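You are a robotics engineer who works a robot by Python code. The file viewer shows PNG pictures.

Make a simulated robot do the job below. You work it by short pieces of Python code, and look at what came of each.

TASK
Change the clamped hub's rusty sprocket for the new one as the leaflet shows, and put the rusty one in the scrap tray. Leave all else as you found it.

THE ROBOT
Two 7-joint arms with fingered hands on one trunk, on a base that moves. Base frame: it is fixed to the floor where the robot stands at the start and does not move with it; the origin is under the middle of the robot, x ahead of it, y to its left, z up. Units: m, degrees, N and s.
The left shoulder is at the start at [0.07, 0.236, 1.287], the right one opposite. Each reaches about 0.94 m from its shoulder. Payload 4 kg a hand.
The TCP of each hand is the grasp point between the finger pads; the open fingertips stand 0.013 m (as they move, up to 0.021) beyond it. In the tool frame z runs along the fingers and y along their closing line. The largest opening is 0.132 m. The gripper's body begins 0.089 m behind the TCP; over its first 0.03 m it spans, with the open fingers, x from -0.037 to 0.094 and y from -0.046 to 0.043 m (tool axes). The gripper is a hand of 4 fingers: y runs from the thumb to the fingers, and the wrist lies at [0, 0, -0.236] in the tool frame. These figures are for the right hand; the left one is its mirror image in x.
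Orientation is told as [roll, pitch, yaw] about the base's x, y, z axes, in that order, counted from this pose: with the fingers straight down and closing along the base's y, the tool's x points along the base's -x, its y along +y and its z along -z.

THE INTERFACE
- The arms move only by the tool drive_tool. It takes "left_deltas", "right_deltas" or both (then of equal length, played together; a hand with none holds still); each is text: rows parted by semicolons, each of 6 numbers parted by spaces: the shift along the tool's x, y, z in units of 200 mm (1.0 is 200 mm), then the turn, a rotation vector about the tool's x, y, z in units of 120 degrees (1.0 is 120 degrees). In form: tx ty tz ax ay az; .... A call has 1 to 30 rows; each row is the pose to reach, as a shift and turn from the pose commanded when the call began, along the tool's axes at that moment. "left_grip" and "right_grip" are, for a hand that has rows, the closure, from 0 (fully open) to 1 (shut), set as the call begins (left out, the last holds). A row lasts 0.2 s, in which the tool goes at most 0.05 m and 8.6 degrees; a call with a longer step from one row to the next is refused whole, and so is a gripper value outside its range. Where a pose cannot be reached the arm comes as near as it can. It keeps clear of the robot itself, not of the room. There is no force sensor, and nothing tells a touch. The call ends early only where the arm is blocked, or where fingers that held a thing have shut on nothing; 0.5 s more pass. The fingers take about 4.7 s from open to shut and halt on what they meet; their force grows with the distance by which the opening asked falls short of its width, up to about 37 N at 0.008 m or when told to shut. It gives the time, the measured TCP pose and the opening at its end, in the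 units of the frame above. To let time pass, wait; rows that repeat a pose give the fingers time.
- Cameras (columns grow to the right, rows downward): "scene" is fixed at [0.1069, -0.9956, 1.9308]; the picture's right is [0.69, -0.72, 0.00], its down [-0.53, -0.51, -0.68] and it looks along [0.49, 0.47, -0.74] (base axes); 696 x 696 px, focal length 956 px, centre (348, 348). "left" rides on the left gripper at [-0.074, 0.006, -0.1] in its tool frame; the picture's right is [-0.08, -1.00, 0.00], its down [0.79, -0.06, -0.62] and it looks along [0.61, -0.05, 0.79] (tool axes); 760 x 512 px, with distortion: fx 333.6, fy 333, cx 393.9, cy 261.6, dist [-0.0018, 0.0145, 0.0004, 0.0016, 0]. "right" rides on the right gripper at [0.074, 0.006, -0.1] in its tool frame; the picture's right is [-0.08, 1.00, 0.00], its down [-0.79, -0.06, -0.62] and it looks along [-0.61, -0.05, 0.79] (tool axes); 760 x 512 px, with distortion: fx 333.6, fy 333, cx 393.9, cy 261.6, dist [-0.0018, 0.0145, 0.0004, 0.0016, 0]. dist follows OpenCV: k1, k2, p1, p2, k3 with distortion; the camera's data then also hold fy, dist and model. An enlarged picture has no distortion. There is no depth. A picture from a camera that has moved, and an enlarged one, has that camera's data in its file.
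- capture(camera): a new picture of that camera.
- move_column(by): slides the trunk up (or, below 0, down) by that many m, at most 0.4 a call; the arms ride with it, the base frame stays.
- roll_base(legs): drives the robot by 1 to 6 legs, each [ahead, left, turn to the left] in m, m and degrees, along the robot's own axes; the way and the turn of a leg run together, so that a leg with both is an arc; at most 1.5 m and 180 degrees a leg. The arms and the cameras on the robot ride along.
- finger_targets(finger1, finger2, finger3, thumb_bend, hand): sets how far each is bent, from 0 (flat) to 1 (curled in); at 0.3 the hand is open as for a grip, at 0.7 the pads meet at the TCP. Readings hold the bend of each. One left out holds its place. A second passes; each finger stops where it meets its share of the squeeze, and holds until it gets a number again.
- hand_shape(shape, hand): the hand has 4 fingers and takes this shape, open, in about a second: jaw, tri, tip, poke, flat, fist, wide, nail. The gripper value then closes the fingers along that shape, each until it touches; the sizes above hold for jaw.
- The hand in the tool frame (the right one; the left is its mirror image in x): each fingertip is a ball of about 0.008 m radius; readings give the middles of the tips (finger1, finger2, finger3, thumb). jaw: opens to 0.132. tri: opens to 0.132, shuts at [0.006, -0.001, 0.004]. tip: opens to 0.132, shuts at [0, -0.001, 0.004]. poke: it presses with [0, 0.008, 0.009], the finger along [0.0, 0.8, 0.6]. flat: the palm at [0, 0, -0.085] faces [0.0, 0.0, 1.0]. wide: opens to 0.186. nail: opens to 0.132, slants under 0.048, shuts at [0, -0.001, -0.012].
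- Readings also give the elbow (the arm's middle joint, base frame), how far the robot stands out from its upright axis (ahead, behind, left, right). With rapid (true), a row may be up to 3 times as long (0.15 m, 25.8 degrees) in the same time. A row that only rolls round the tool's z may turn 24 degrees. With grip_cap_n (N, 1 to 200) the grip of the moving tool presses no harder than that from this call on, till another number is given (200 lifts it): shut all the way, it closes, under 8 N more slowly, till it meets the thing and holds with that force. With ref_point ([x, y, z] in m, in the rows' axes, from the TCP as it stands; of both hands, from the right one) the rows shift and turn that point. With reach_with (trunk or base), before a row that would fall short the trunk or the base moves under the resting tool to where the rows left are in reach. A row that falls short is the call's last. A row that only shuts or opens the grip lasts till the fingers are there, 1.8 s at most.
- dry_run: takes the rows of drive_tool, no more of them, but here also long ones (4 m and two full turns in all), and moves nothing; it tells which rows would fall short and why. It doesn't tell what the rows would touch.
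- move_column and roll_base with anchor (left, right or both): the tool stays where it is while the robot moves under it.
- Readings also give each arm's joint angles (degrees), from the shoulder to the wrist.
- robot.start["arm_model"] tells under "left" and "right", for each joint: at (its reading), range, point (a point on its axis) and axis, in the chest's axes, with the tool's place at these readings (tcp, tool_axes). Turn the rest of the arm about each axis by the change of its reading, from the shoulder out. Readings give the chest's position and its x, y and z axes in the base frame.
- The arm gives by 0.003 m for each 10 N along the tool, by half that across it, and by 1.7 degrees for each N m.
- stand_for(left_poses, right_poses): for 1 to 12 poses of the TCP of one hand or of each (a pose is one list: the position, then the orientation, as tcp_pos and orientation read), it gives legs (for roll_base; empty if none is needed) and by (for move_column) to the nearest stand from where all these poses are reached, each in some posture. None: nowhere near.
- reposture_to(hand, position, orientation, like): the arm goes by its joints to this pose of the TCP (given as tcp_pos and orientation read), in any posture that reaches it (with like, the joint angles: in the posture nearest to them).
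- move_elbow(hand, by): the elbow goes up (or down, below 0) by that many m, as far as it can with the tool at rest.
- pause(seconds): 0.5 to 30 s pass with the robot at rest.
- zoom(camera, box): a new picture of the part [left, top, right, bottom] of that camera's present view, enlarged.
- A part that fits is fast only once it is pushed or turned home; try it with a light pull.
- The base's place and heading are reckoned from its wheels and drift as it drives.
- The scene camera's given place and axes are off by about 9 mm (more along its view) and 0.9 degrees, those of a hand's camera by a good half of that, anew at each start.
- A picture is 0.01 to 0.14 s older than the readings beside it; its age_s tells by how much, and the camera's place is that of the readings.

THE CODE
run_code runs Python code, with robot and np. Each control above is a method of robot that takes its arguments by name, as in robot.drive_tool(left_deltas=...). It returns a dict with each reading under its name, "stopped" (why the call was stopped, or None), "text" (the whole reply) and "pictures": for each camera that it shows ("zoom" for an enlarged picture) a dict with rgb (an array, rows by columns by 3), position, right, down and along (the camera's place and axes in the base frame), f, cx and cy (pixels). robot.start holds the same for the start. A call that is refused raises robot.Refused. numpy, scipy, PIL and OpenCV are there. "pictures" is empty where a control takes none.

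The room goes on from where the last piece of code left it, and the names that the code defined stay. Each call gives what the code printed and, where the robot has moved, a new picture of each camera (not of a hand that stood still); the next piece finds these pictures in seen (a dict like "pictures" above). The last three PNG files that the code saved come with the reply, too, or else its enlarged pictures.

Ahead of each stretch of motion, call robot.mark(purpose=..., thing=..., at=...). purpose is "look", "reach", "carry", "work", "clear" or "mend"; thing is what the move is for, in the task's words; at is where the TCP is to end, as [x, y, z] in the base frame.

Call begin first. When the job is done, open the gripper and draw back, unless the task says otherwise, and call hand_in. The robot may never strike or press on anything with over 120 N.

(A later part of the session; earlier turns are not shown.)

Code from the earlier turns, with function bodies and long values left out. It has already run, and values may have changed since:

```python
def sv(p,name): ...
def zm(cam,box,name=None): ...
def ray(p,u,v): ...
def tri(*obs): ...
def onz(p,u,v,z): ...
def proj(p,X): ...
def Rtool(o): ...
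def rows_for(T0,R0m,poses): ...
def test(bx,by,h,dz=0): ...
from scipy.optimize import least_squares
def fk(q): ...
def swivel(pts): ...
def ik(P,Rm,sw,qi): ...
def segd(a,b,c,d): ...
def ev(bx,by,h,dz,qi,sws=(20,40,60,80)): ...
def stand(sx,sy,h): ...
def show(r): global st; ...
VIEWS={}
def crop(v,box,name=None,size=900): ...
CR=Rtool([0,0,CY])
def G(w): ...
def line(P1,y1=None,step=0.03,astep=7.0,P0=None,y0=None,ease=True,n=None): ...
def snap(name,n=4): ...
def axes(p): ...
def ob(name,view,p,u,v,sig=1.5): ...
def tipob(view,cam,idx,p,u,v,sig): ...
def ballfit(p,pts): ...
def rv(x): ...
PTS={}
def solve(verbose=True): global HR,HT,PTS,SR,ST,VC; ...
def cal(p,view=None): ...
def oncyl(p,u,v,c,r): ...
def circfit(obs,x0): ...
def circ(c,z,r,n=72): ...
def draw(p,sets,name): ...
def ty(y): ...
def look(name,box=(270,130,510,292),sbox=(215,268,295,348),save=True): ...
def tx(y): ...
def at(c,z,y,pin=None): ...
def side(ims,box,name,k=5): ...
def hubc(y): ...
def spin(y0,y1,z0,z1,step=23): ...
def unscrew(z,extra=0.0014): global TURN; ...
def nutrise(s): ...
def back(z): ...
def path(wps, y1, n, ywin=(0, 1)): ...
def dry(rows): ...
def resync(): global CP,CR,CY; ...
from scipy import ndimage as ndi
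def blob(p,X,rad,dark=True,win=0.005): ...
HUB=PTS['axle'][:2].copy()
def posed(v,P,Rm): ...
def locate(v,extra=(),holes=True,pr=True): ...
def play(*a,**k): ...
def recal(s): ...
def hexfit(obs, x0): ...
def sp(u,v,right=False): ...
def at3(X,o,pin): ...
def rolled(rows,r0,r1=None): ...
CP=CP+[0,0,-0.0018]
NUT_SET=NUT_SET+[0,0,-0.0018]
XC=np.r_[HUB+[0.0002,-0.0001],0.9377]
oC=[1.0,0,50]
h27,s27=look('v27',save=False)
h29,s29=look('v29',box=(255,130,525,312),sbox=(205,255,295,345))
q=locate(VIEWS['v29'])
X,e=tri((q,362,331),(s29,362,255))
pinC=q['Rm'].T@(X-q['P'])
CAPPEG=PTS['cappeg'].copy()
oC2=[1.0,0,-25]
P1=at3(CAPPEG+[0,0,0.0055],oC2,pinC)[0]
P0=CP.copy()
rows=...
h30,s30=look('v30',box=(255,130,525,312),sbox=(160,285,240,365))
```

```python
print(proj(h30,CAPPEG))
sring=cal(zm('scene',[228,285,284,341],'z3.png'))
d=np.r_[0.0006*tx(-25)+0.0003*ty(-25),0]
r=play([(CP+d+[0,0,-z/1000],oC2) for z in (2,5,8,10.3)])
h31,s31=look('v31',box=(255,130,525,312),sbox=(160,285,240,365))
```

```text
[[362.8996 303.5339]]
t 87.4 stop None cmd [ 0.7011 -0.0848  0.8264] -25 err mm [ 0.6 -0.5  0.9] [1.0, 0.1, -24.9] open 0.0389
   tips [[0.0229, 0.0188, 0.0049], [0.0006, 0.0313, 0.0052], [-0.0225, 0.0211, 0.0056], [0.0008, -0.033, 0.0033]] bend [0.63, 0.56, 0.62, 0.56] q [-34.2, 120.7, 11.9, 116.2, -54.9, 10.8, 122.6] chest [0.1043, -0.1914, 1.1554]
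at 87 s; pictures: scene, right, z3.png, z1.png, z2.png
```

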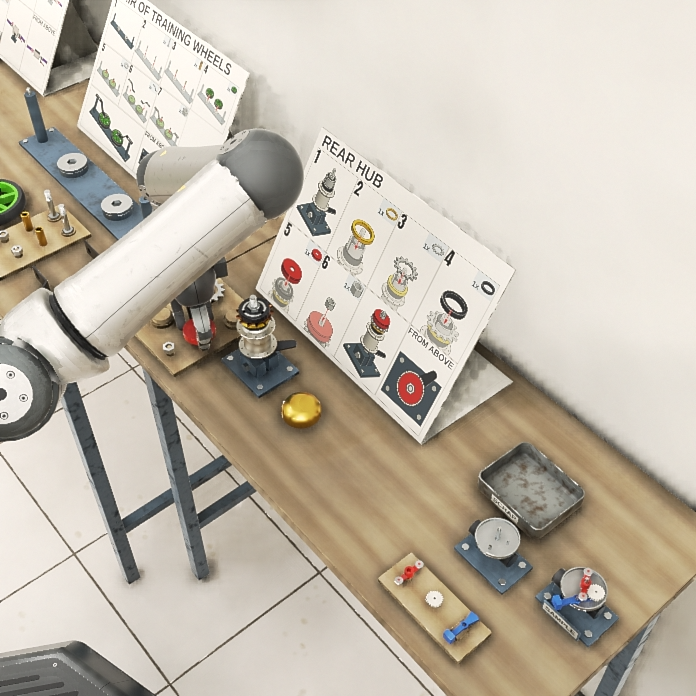

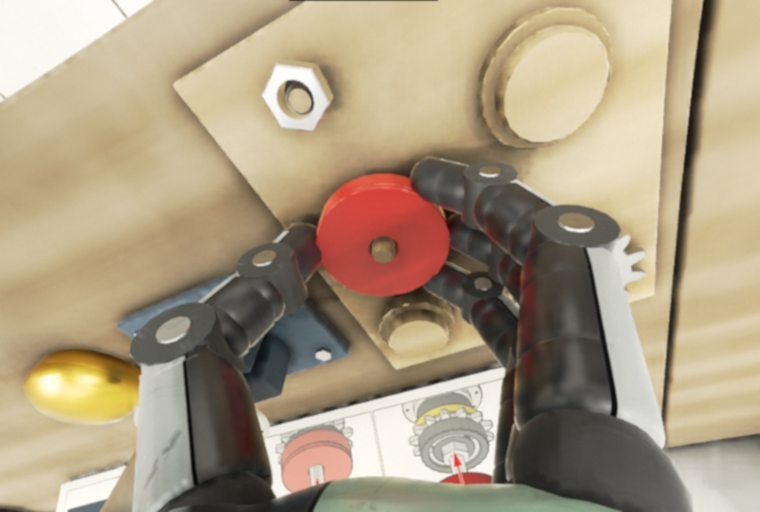

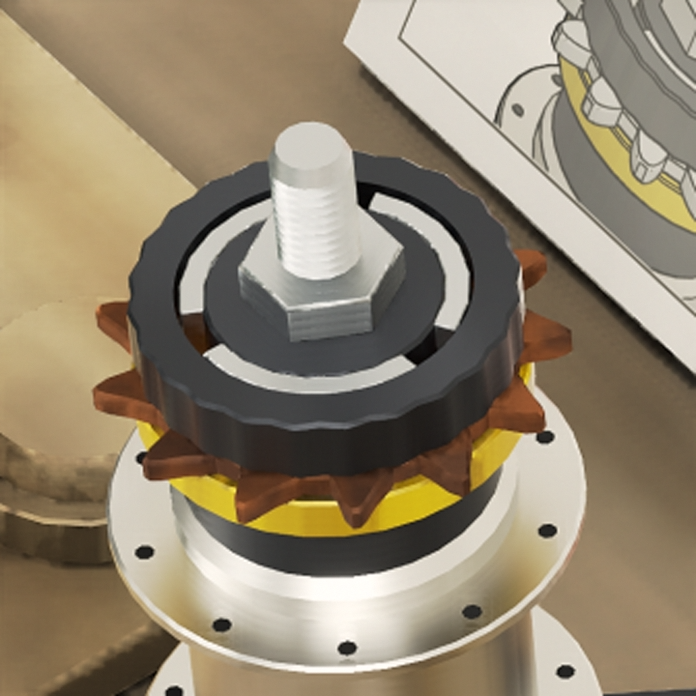

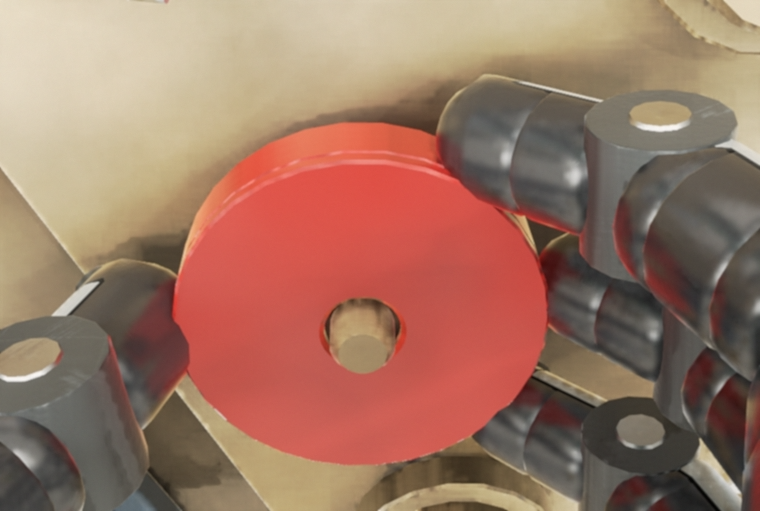

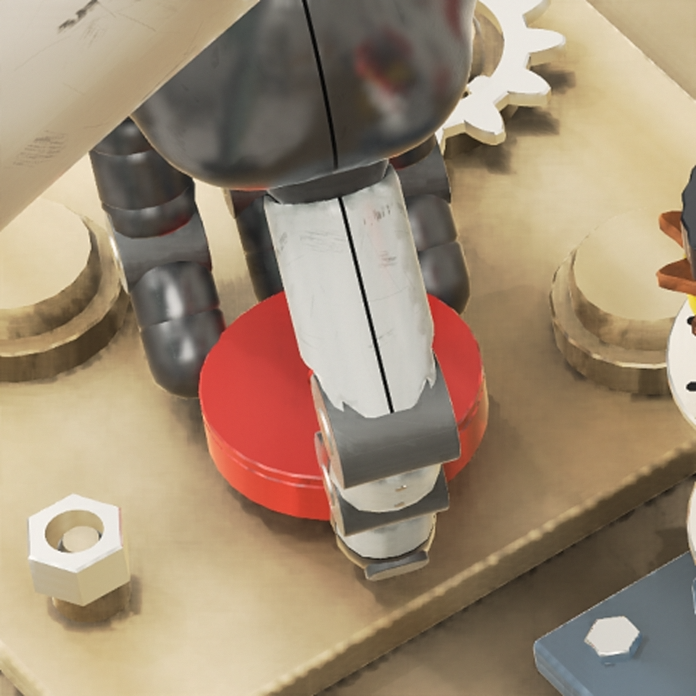

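```python
CAP_SET=CP.copy()
def pol(p,u,v,z,c=None):
    c=HUB if c is None else c;d=onz(p,u,v,z)[:2]-c[:2];return round(np.linalg.norm(d)*1000,1),round(np.degrees(np.arctan2(d[1],d[0])),1)
def zr_fit(p,pts,x0):
    s=least_squares(lambda x:[np.linalg.norm(onz(p,u,v,x[0])[:2]-HUB)*1000-x[1] for u,v in pts],x0);return s.x,np.abs(s.fun).max()
print('ring outer',zr_fit(sring,[(128,297),(525,283),(335,423),(200,180),(460,183),(180,383),(478,375)],[.933,23]))
print('driver outer',zr_fit(sring,[(181,295),(470,285),(325,393),(225,368),(400,377),(240,210),(420,213)],[.933,17]))
print('driver inner',zr_fit(sring,[(203,295),(446,285),(325,377),(240,353),(390,364),(250,226),(405,226)],[.933,14]))
print('ring bottom',oncyl(sring,335,474,HUB,.0236))
for u,v in [(97,308),(95,390),(146,459),(243,500),(357,505),(466,474),(543,409),(570,330),(546,255)]: print('tooth',pol(sring,u,v,0.9253))
for u,v in [(181,315),(203,356),(416,367),(456,331),(374,192)]: print('groove edge',pol(sring,u,v,0.9335))
print('tooth bottom',oncyl(sring,358,528,HUB,.0288),oncyl(sring,357,505,HUB,.0288),'yellow bottom',oncyl(sring,340,537,HUB,.0235))
```

```text
ring outer (array([ 0.9347, 23.3559]), np.float64(0.8783486542209431))
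driver outer (array([ 0.9337, 17.072 ]), np.float64(0.41251065377587537))
driver inner (array([ 0.9336, 14.317 ]), np.float64(0.41762516356494217))
ring bottom (np.float64(0.9268), np.float64(-130.1))
tooth (np.float64(28.7), np.float64(123.8))
tooth (np.float64(28.6), np.float64(151.4))
tooth (np.float64(28.4), np.float64(178.3))
tooth (np.float64(27.6), np.float64(-153.5))
tooth (np.float64(27.6), np.float64(-125.2))
tooth (np.float64(28.1), np.float64(-97.1))
tooth (np.float64(28.4), np.float64(-69.2))
tooth (np.float64(28.5), np.float64(-42.1))
tooth (np.float64(28.7), np.float64(-15.7))
groove edge (np.float64(17.3), np.float64(147.5))
groove edge (np.float64(17.4), np.float64(172.3))
groove edge (np.float64(17.0), np.float64(-92.7))
groove edge (np.float64(17.2), np.float64(-67.7))
groove edge (np.float64(17.4), np.float64(28.8))
tooth bottom (np.float64(0.9227), np.float64(-125.6)) (np.float64(0.9266), np.float64(-125.3)) yellow bottom (np.float64(0.9159), np.float64(-130.6))
at 87 s; pictures: none, as the robot has not moved
```

```python
robot.mark(purpose='clear',thing='red cap on its peg',at=list(CP+[0,0,0.03]))
r=play([(CP,oC2)],grip=G(0.060),quiet=True)
pinR=np.array([0,-0.0008,0.005]);oR=[0,0,47.9];XR=np.r_[HUB+[0.0003,-0.0001],0.9333]
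P0=CP.copy();P1=at3(XR,oR,pinR)[0]
robot.mark(purpose='reach',thing='black ring on the hub',at=list(P1))
rows=rolled(path([(0.12,P0+[0,0,0.025]),(0.4,np.r_[(P0*.8+P1*.2)[:2],0.972]),(0.66,np.r_[(P0*.04+P1*.96)[:2],0.976]),(0.83,P1+[0,0,0.013]),(1,P1)],47.9,19,(0.1,0.8)),1.0,0);dry(rows)
r=play(rows)
h32,s32=look('v32',box=(255,130,525,312));q=locate(VIEWS['v32'])
print('miss',((q['Rm'].T@(np.r_[HUB,0.9333]-q['P']))-pinR)*1000)
scap=cal(zm('scene',[160,300,230,370],'z3.png'))
```

```text
t 89.1 stop None cmd [ 0.7011 -0.0848  0.8264] -25 err mm [ 0.6 -0.6  0.9] [1.0, 0.1, -24.9] open 0.0614
max step 0.031, 6.1 deg
every row is in reach
t 93.1 stop None cmd [ 0.7283 -0.1985  0.9383] 47.9 err mm [ 1.  -0.4  0.5] [0.0, 0.3, 48.1] open 0.0606
   tips [[0.0233, 0.0376, 0.0051], [0.0003, 0.0374, 0.0046], [-0.023, 0.0377, 0.0051], [0.0001, -0.0393, 0.0037]] bend [0.52, 0.52, 0.52, 0.52] q [7.7, 123.6, -18.5, 118.6, -65.5, 24.6, 33.4] chest [0.1049, -0.1911, 1.1559]
n 5 res 2.2 P [ 0.728  -0.1973  0.9387] P-cmd [-0.3  1.2  0.4] rot [-0.21  0.2   0.09] axle in tool [  0.9  -1.5 -18.5]
miss [ 0.7795 -0.723   0.3703]
at 93 s; pictures: scene, right, z1.png, z2.png, z3.png
```

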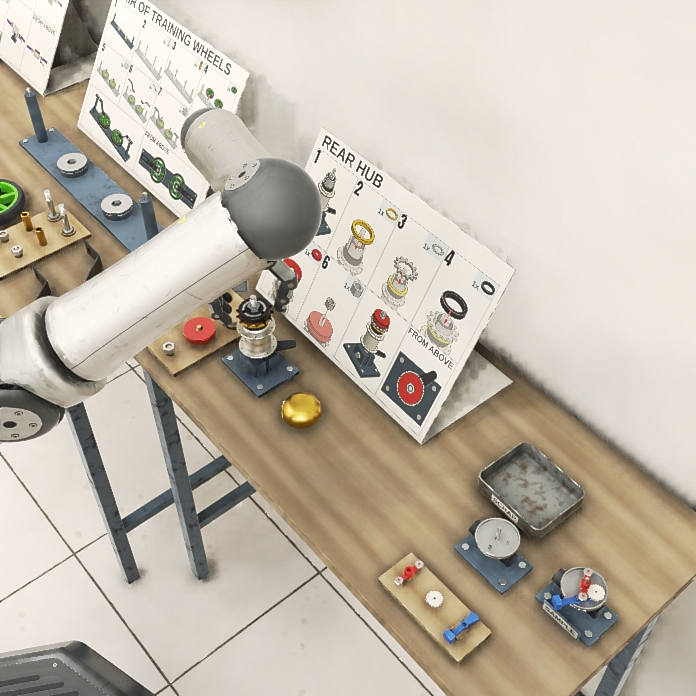

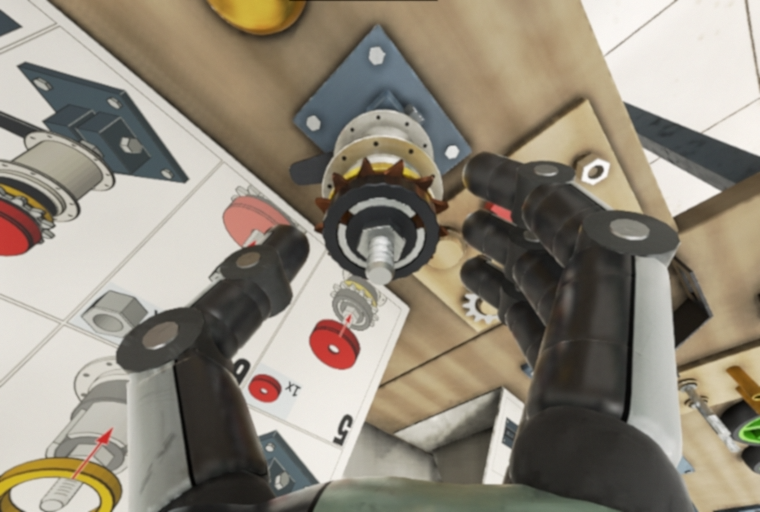

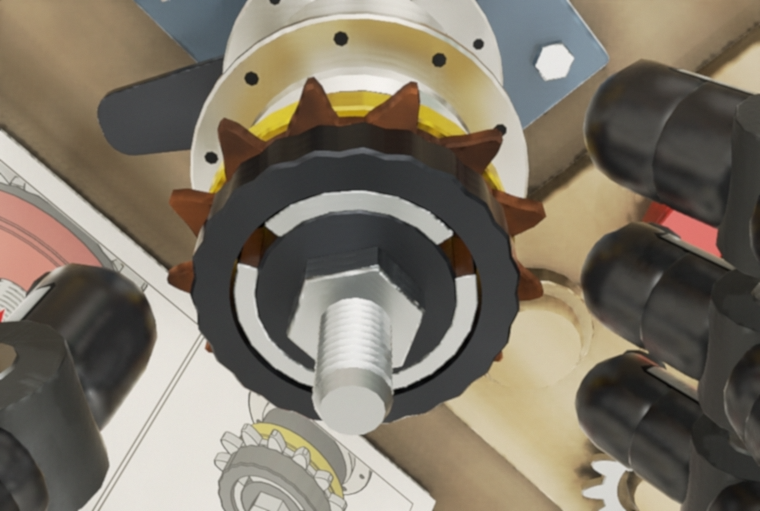

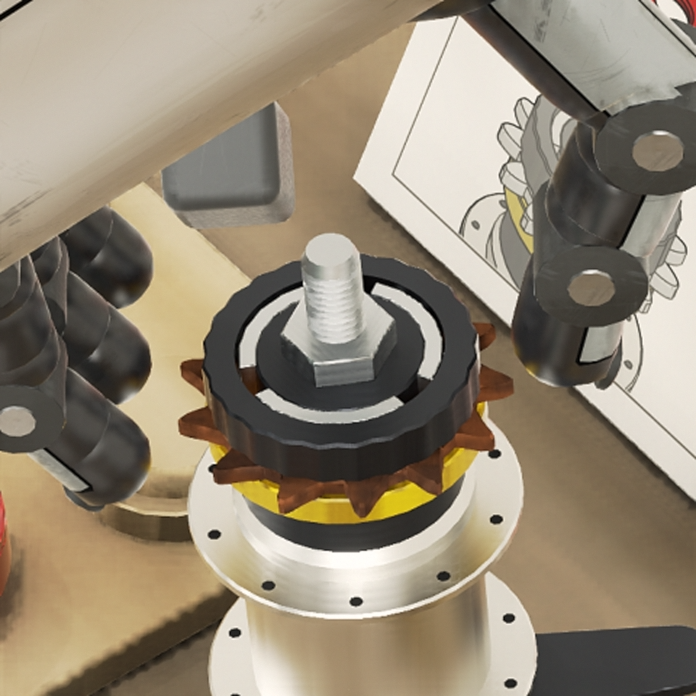

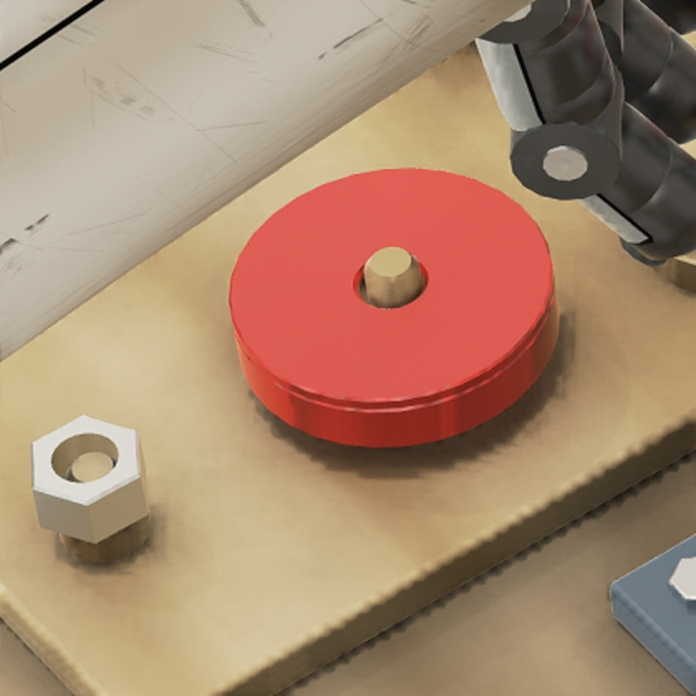

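```python
XR=XR+np.r_[0.0007*tx(47.9)-0.0007*ty(47.9),-0.0006]
r=play([at3(XR,oR,pinR)]*9,grip=1.0,cap=14)
h33,s33=look('v33',box=(255,130,525,312));q=locate(VIEWS['v33'])
```

```text
t 95.3 stop None cmd [ 0.7283 -0.1995  0.9377] 47.9 err mm [0.1 1.4 0.3] [0.2, 0.4, 47.8] open 0.0381
   tips [[0.0223, 0.0224, 0.0048], [0.0001, 0.0289, 0.0041], [-0.0227, 0.022, 0.005], [-0.0005, -0.0312, 0.0029]] bend [0.61, 0.57, 0.62, 0.57] q [7.9, 123.5, -18.9, 118.5, -65.4, 24.7, 33.1] chest [0.1047, -0.191, 1.1559]
n 4 res 0.7 P [ 0.7284 -0.1986  0.9382] P-cmd [0.1 0.9 0.5] rot [-0.17  0.41 -0.1 ] axle in tool [  0.3  -0.3 -19. ]
at 95 s; pictures: scene, right, z1.png, z2.png
```

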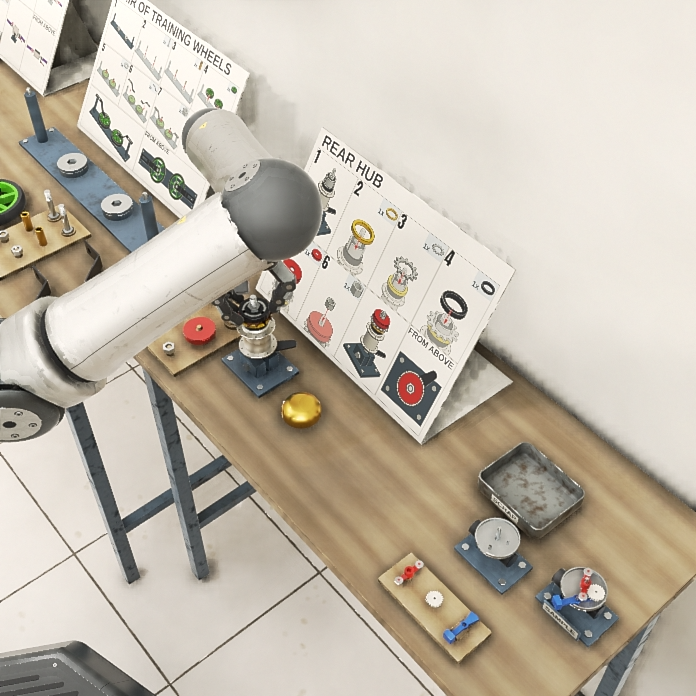

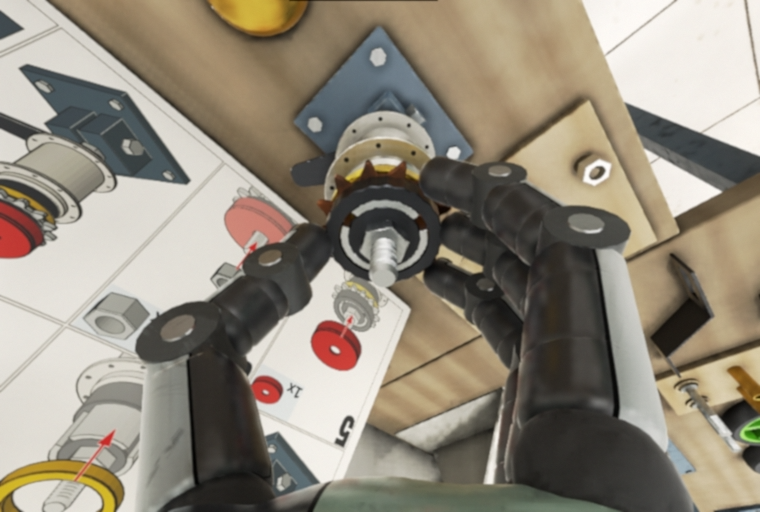

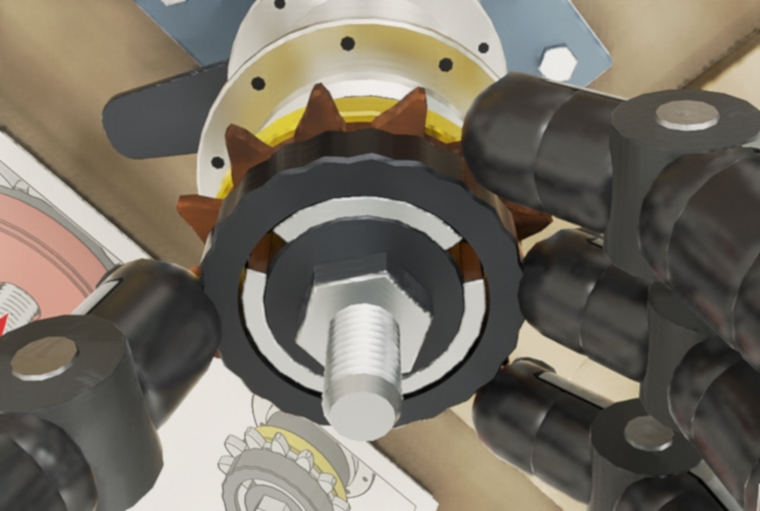

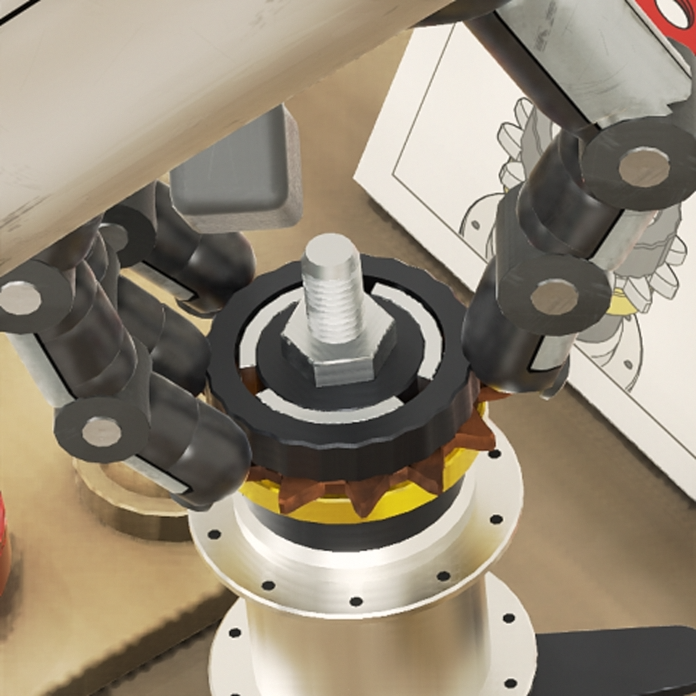

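```python
RING_HUB=CP.copy()
robot.mark(purpose='work',thing='black ring, pulled off the hub',at=list(CP+[0,0,0.04]))
r=play([at3(XR+[0,0,z/1000],oR,pinR) for z in (0,0.7,1.6,2.5)])
h34,s34=look('v34',box=(255,130,525,312));q=locate(VIEWS['v34'])
side([s32,s33,s34],(190,240,490,530),'z3.png',2)
```

```text
t 96.6 stop None cmd [ 0.7283 -0.1995  0.9402] 47.9 err mm [ 0.3  1.3 -1.8] [0.2, 0.4, 47.8] open 0.0374
   tips [[0.0229, 0.0226, 0.0072], [0.0001, 0.0289, 0.0041], [-0.0227, 0.022, 0.005], [-0.0003, -0.0302, 0.0026]] bend [0.61, 0.57, 0.61, 0.57] q [8.0, 123.6, -18.9, 118.5, -65.5, 24.8, 33.1] chest [0.105, -0.1909, 1.1559]
n 4 res 0.8 P [ 0.7287 -0.1987  0.9385] P-cmd [ 0.4  0.8 -1.7] rot [-0.17  0.41 -0.11] axle in tool [  0.4   0.  -18.7]
at 97 s; pictures: scene, z1.png, z2.png, z3.png
```

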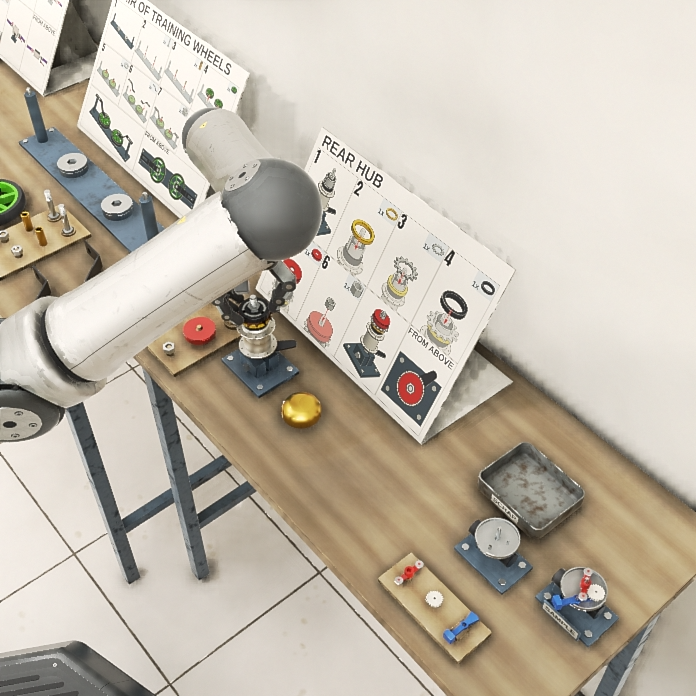

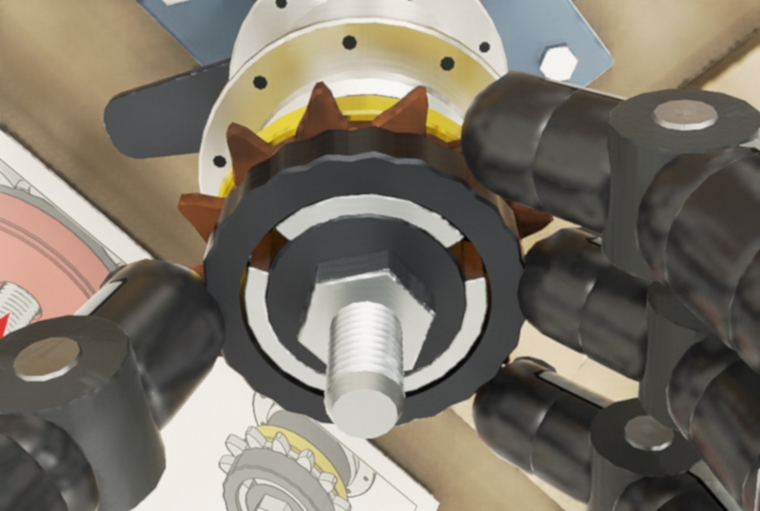

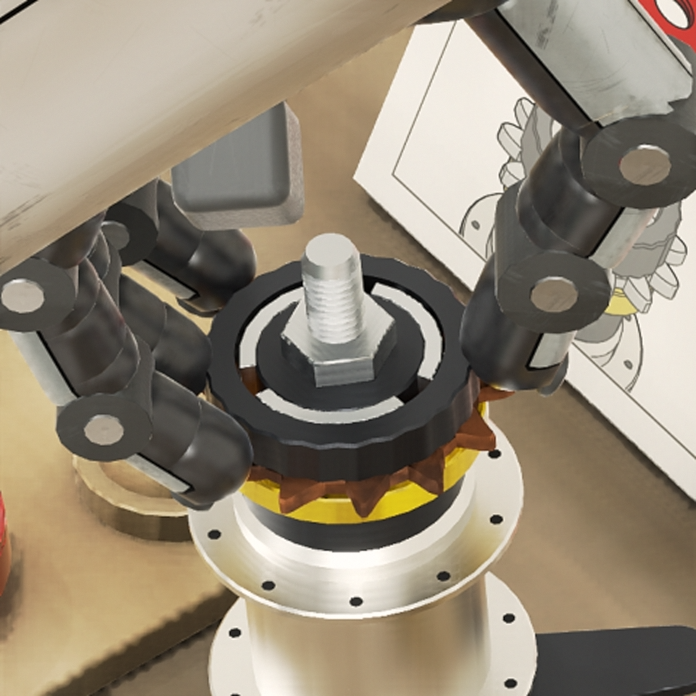

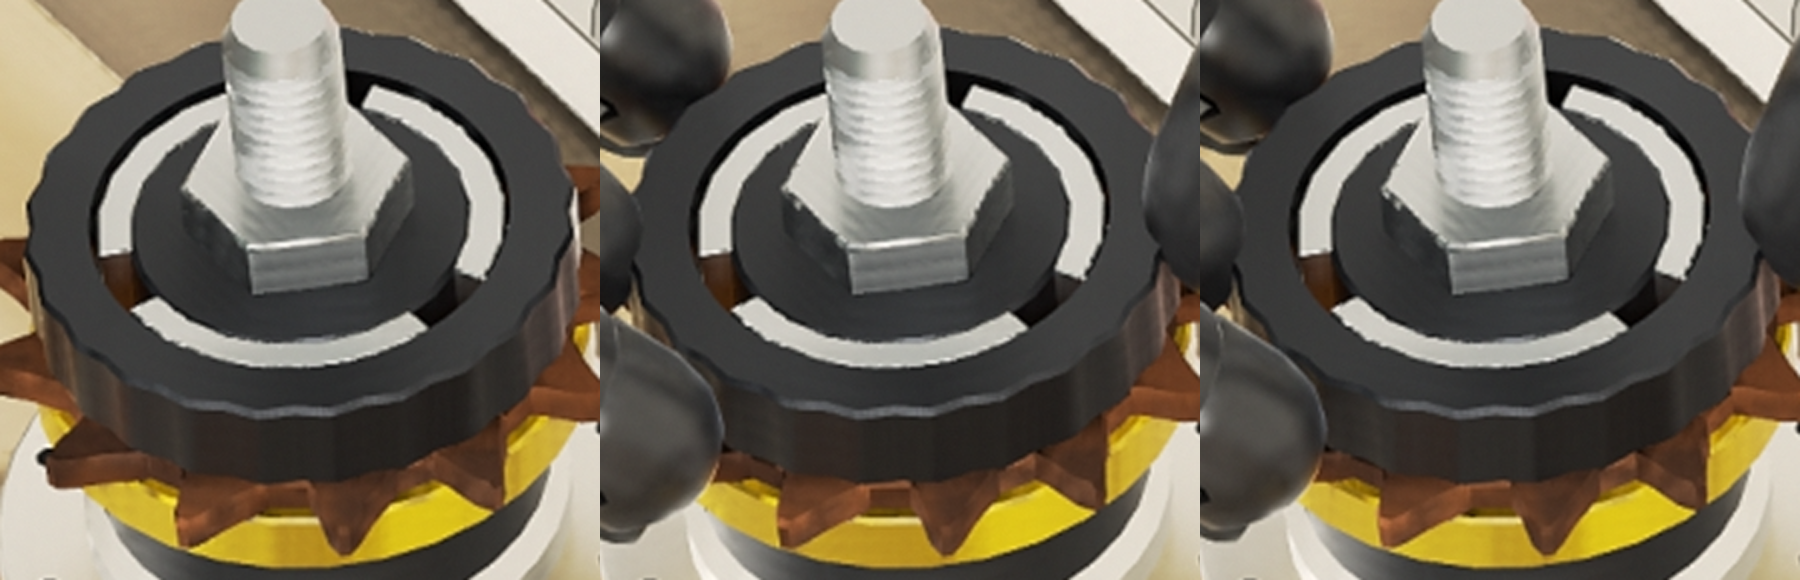

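```python
robot.mark(purpose='work',thing='black ring, unscrewed',at=list(CP))
r=robot.finger_targets(finger1=0.5,finger3=0.5,hand='right');show(r)
h35,s35=look('v35',box=(255,130,525,312),save=False);q=locate(VIEWS['v35'])
pinR=np.array([0.0002,-0.0005,0.005])
CR0=(CP+CR@pinR)[:2];print(CR0-HUB)
r=play([at3([*CR0,0.9338],y,pinR) for y in (50,54,60,66,72)])
h36,s36=look('v36',box=(255,130,525,312));q=locate(VIEWS['v36'])
side([s34,s36],(190,240,490,530),'z3.png',2)
```

```text
stopped None
time 97.6
right_tcp_pos [0.7283, -0.2009, 0.9395]
right_orientation [-0.2, 0.2, 47.8]
right_opening 0.0541
right_bend [0.52, 0.56, 0.52, 0.58]
right_fingertips [[0.0234, 0.0368, 0.0062], [0.0001, 0.0297, 0.0062], [-0.0235, 0.0366, 0.0051], [-0.0007, -0.0288, 0.0031]]
right_joint angles [8.2, 123.8, -18.9, 118.6, -65.6, 24.6, 33.2]
right_elbow [0.577, -0.4351, 1.3429]
robot x, y, heading [0.102, -0.1915, 55.0]
chest position [0.1049, -0.1918, 1.1556]
n 5 res 2.0 P [ 0.7297 -0.1998  0.9399] P-cmd [ 1.4 -0.3 -0.3] rot [-0.28 -0.02 -0.14] axle in tool [  0.2   1.4 -17.4]
[-0.    -0.001]
t 99.0 stop None cmd [ 0.7281 -0.1996  0.9388] 72 err mm [1.9 0.3 1.7] [-0.5, 0.2, 71.8] open 0.0544
   tips [[0.0226, 0.0384, 0.0065], [0.0005, 0.0305, 0.0045], [-0.0221, 0.0382, 0.0052], [-0.0007, -0.0288, 0.0031]] bend [0.52, 0.57, 0.52, 0.58] q [6.9, 126.3, -19.9, 119.2, -62.0, 25.2, 10.3] chest [0.104, -0.1912, 1.1552]
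n 4 res 1.3 P [ 0.7299 -0.199   0.9396] P-cmd [1.7 0.6 0.8] rot [-0.34 -0.4  -0.26] axle in tool [  0.4   1.1 -17.6]
at 99 s; pictures: scene, right, z1.png, z2.png, z3.png
```

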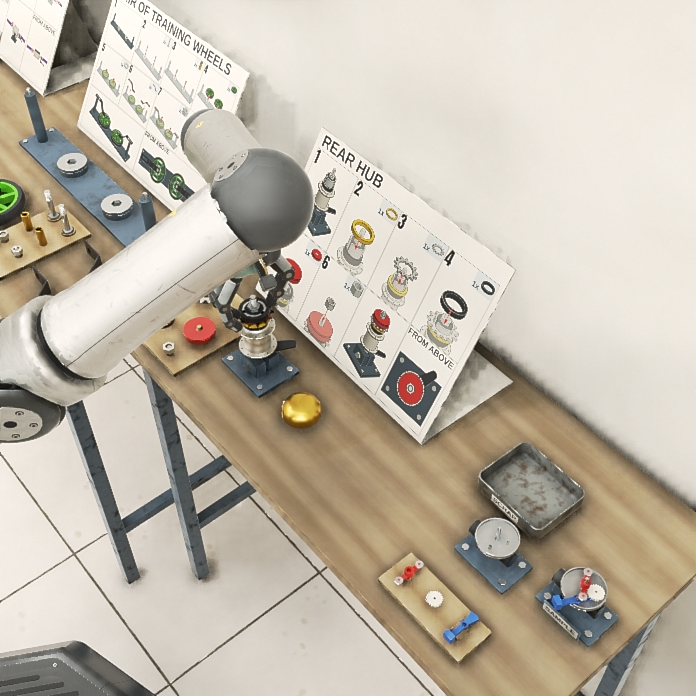

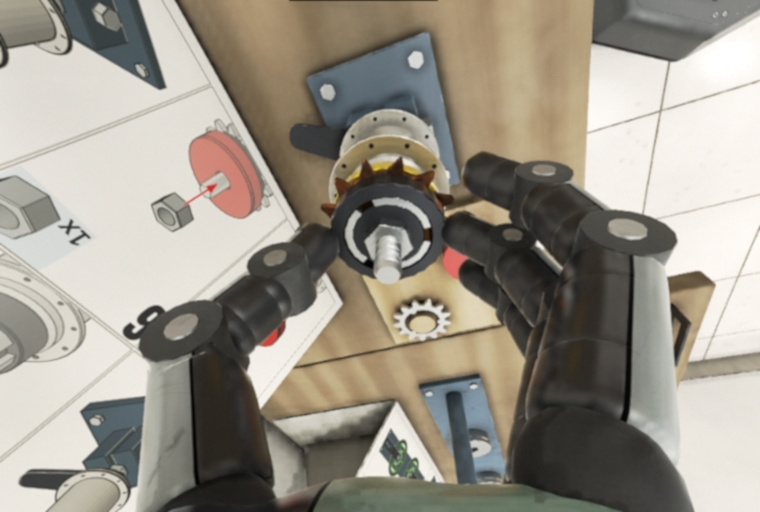

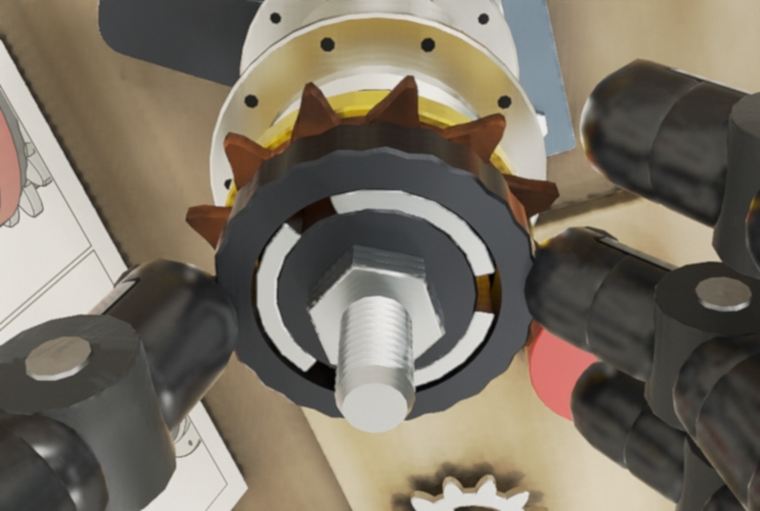

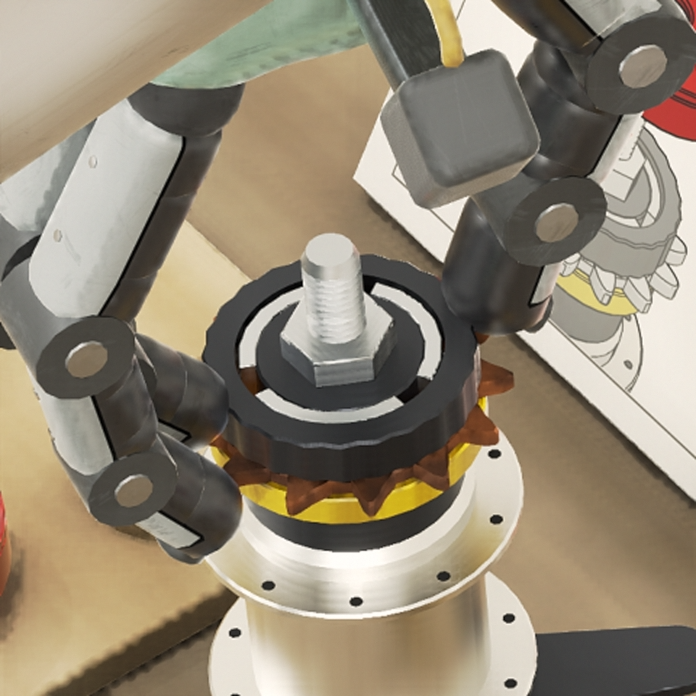

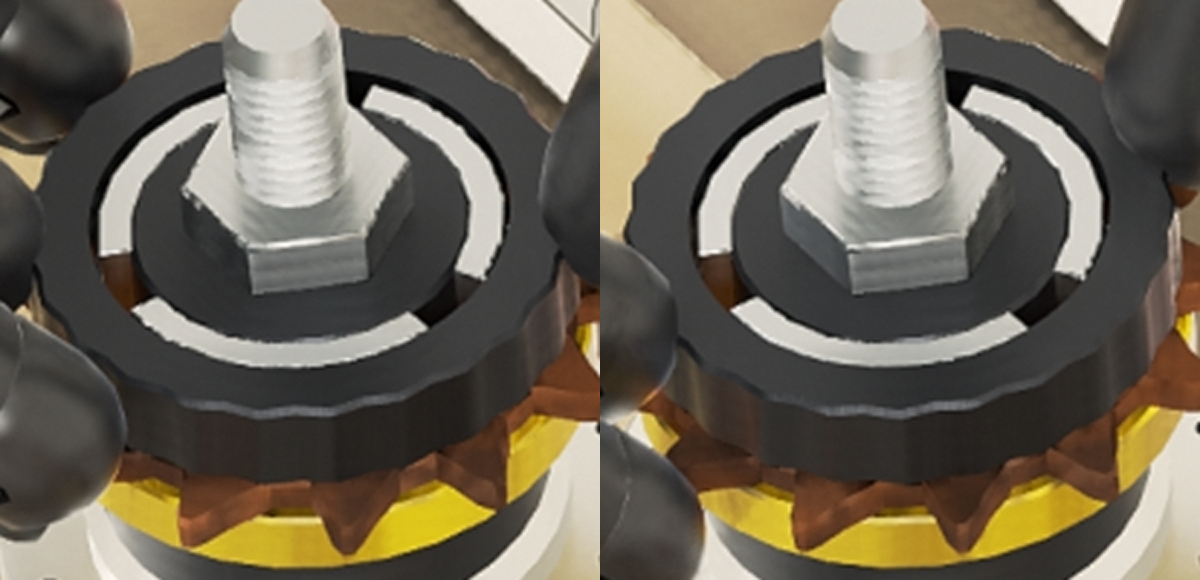

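```python
def ease(y0,y1,step=22):
    n=int(np.ceil(abs(y1-y0)/step))+1
    w=np.ones(n);w[0]=w[-1]=0.35;return np.cumsum(w)/w.sum()
pinR=np.array([0.0003,0.0010,0.005])
def ringc(y): return HUB+np.array([np.interp(y,[-61,60,239],[0,0,-.0002]),np.interp(y,[-61,60,239],[-.0011,-.0007,-.0007])])
def rspin(y0,y1,z0,z1,roll=1.2,step=21):
    return [at3([*ringc(y0+(y1-y0)*t),z0+(z1-z0)*t],[roll,0,y0+(y1-y0)*t],pinR) for t in ease(y0,y1,step)]
try:
    r=play(rspin(72,240,0.9343,0.9348))
    h37,s37=look('v37',box=(255,130,525,312));q=locate(VIEWS['v37'])
    side([s36,s37],(190,240,490,530),'z3.png',2)
except robot.Refused as e: print('refused',e)
```

```text
t 101.1 stop None cmd [ 0.7272 -0.1994  0.9398] 240.0 err mm [-0.8  1.   0.6] [1.2, 0.1, -119.8] open 0.0538
   tips [[0.0226, 0.0384, 0.0065], [-0.001, 0.0315, 0.0057], [-0.0221, 0.0382, 0.0052], [-0.0002, -0.0273, 0.0031]] bend [0.52, 0.56, 0.52, 0.58] q [2.6, 134.8, -23.7, 121.3, -49.7, 27.1, -154.0] chest [0.1051, -0.1899, 1.1561]
n 4 res 1.0 P [ 0.726  -0.1981  0.9398] P-cmd [-1.3  1.2 -0. ] rot [ 0.08 -0.05  0.13] axle in tool [  0.6   3.  -17.4]
at 101 s; pictures: scene, right, z1.png, z2.png, z3.png
```

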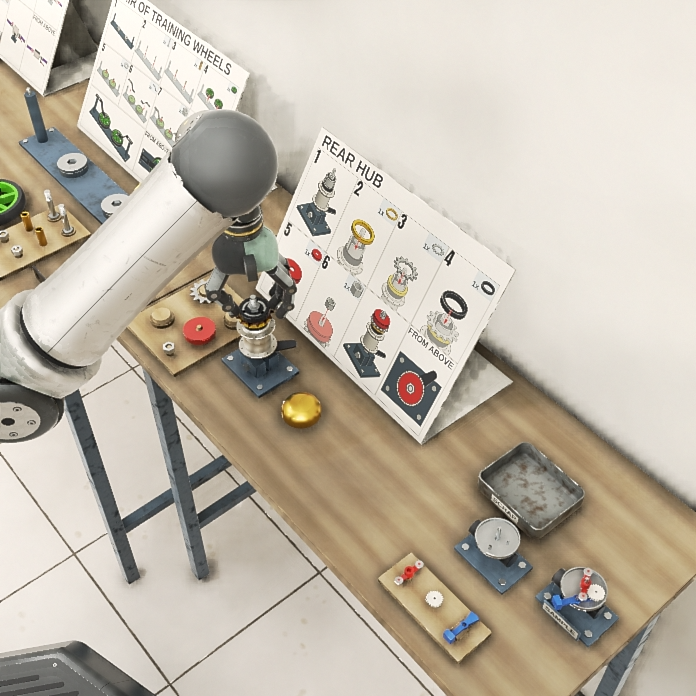

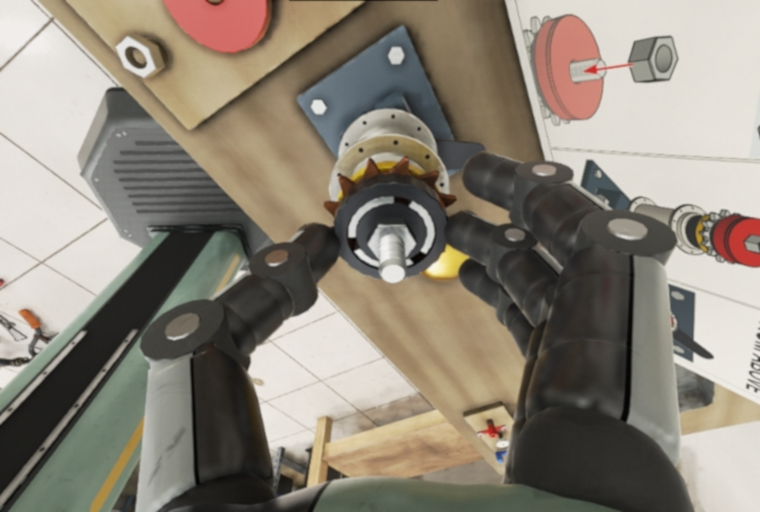

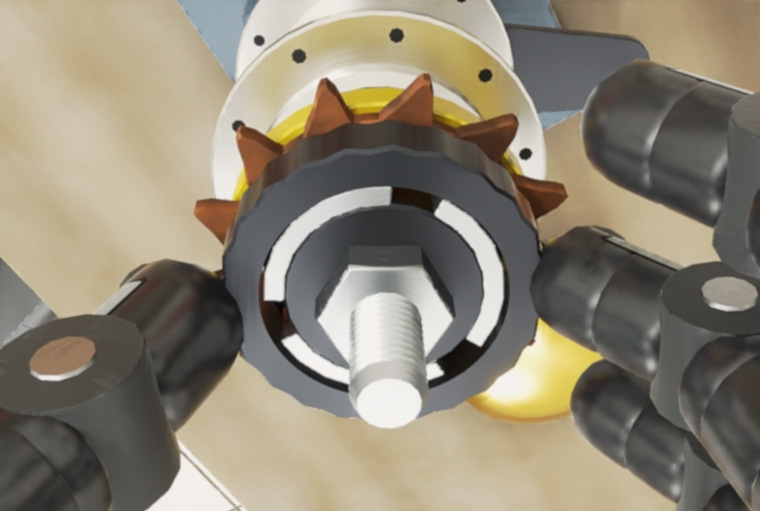

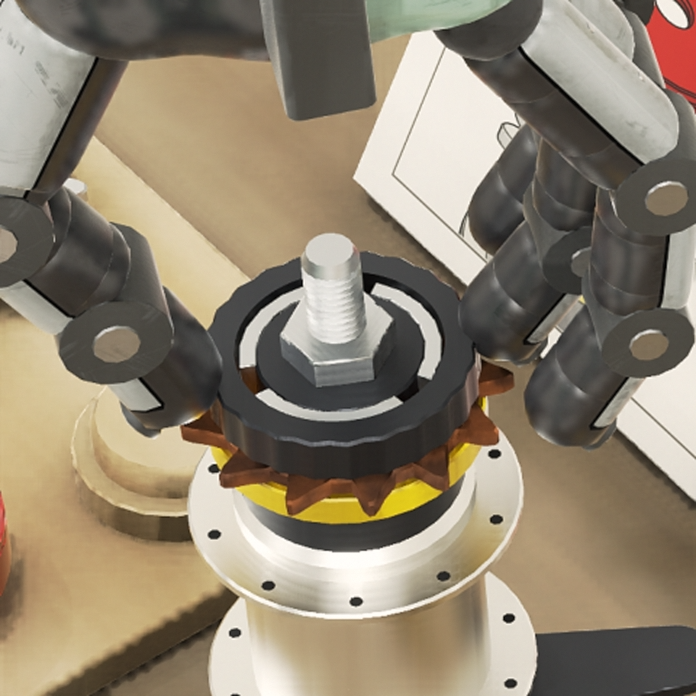

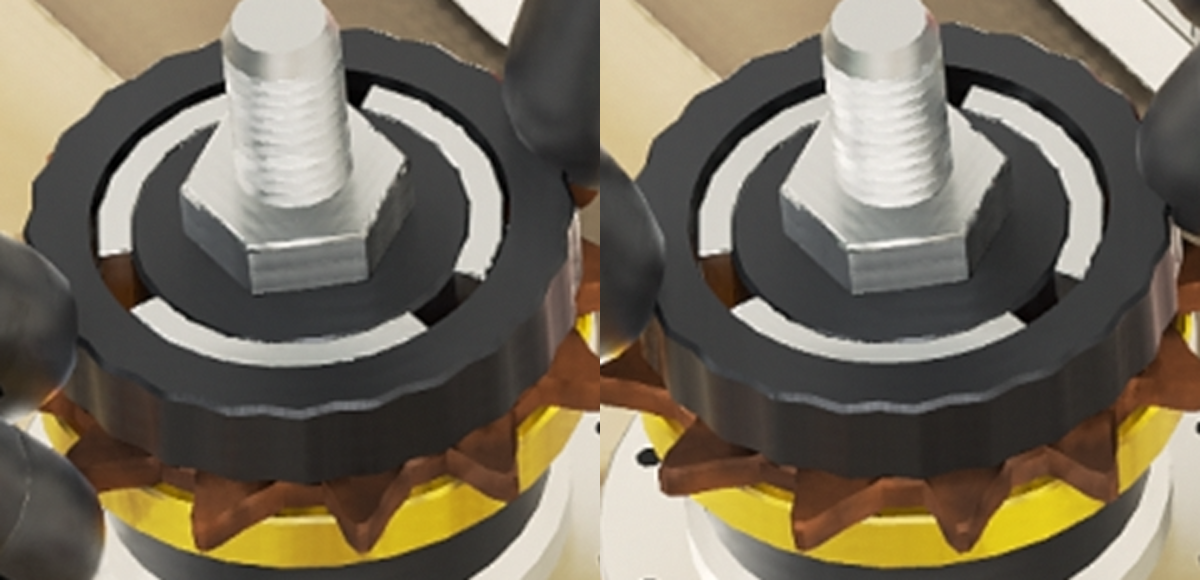

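```python
def ringrise(s):
    def prof(q):
        g=q['rgb'][405:462,322:362].astype(float).mean((1,2));return g
    g=prof(s);return g
def ringedge(s):
    # lower silhouette of the ring against the sprocket, and inner top edge
    im=s['rgb'].astype(float);red=(im[440:500,330:356,0]-im[440:500,330:356,2]).mean(1)
    g=im[425:455,318:366].mean((1,2));d=np.diff(ndi.gaussian_filter1d(g,1));j=d.argmin()
    dj=0.5*(d[j-1]-d[j+1])/(d[j-1]-2*d[j]+d[j+1]) if 0<j<len(d)-1 else 0
    return 425+j+dj
E0=ringedge(s32);print([(E0-ringedge(s))*0.238 for s in (s34,s36,s37)])
RT=192
st=robot.hand_shape(shape='tip',hand='right')
pinR=np.array([0.0002,-0.0008,0.0042])
r=play(rspin(240,-62,0.9358,0.9356,roll=1.5),grip=G(0.054))
h38,s38=look('v38',box=(255,130,525,312));q=locate(VIEWS['v38'])
print('miss',((q['Rm'].T@(np.r_[HUB,0.9356]-q['P']))-pinR)*1000)
```

```text
[np.float64(0.0005859518486897741), np.float64(0.06729510159083736), np.float64(0.5459074406631124)]
t 105.8 stop None cmd [ 0.7293 -0.1999  0.9398] -62.0 err mm [ 0.4 -0.5  0.4] [1.3, 0.0, -62.2] open 0.054
   tips [[0.0232, 0.1028, -0.0116], [0.0, 0.0348, 0.005], [-0.0235, 0.1026, -0.0137], [-0.0005, -0.0379, 0.0043]] bend [0.0, 0.54, 0.01, 0.53] q [12.9, 119.3, -19.0, 119.2, -70.9, 21.3, 142.4] chest [0.1052, -0.1904, 1.1556]
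n 5 res 2.6 P [ 0.7297 -0.2002  0.9394] P-cmd [ 0.5 -0.3 -0.4] rot [-0.09  0.16 -0.3 ] axle in tool [  1.7  -0.1 -17.8]
miss [ 1.4545  0.2317 -0.417 ]
at 106 s; pictures: scene, right, z1.png, z2.png
```

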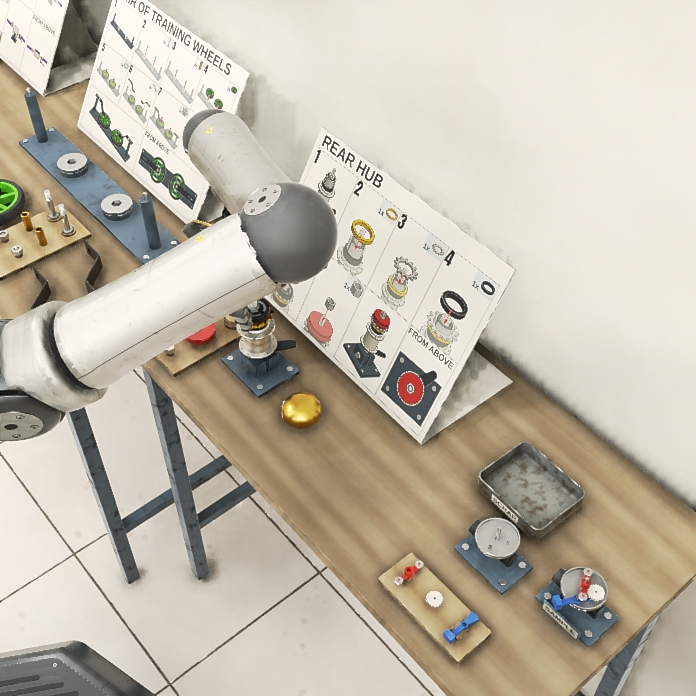

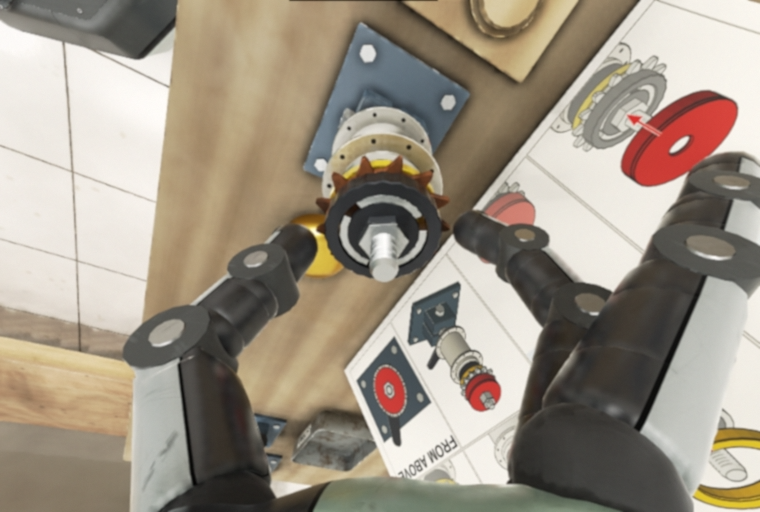

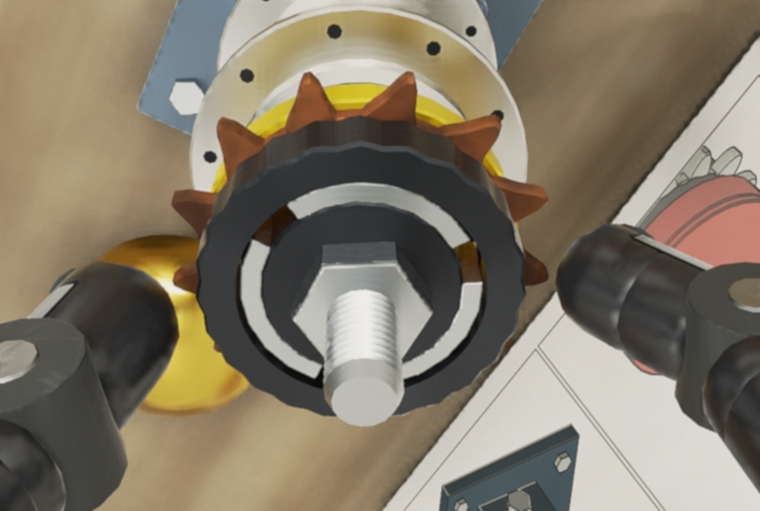

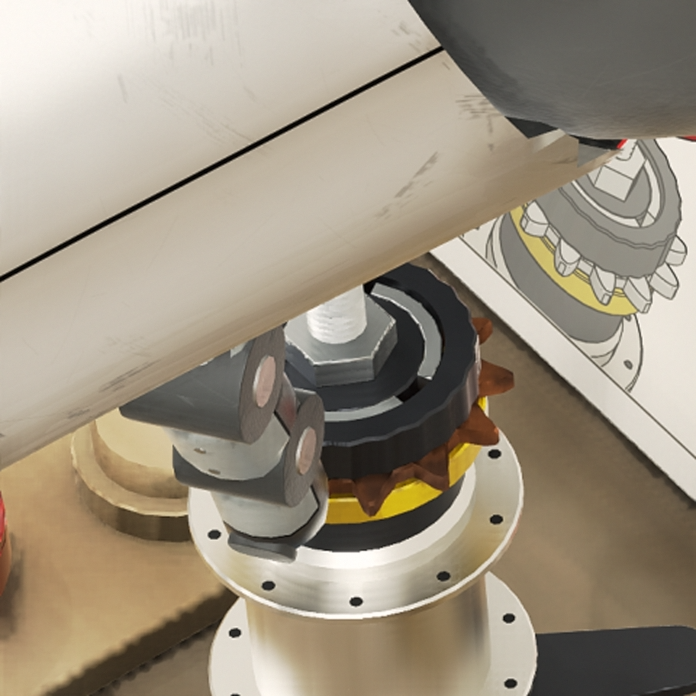

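```python
def ringc(y): return HUB+np.array([np.interp(y,[-61,60,239],[-.0005,0,0]),np.interp(y,[-61,60,239],[0,-.0005,-.0006])])
def runscrew(z,y0=-62,y1=240,extra=0.0012):
    global RT
    rows=rspin(y0,y1,z,z+(y1-y0)/360000,roll=1.5)
    for k,f in ((-3,.3),(-2,.65),(-1,1)): rows[k][0][2]+=extra*f
    r=play([at3([*ringc(y0),z],[1.5,0,y0],pinR)]*4+rows,grip=1.0,cap=15);RT+=y1-y0;return r
r=runscrew(0.9353)
h39,s39=look('v39',box=(255,130,525,312));q=locate(VIEWS['v39']);print(RT,RT/360,(E0-ringedge(s39))*0.238)
```

```text
t 110.2 stop None cmd [ 0.729  -0.2001  0.9416] 240.0 err mm [ 0.4  0.7 -0.1] [1.1, -0.3, -120.1] open 0.0399
   tips [[0.0228, 0.0871, -0.0002], [0.0011, 0.0269, 0.0052], [-0.0234, 0.0772, 0.0036], [0.0001, -0.03, 0.0026]] bend [0.17, 0.58, 0.26, 0.57] q [2.0, 135.0, -23.6, 120.6, -49.8, 27.7, -154.2] chest [0.1054, -0.1898, 1.156]
n 4 res 1.2 P [ 0.729  -0.1995  0.9406] P-cmd [-0.   0.5 -0.9] rot [-0.07  0.49 -0.17] axle in tool [  0.2  -0.4 -16.6]
494 1.3722222222222222 1.4200687437285844
at 110 s; pictures: scene, right, z1.png, z2.png
```

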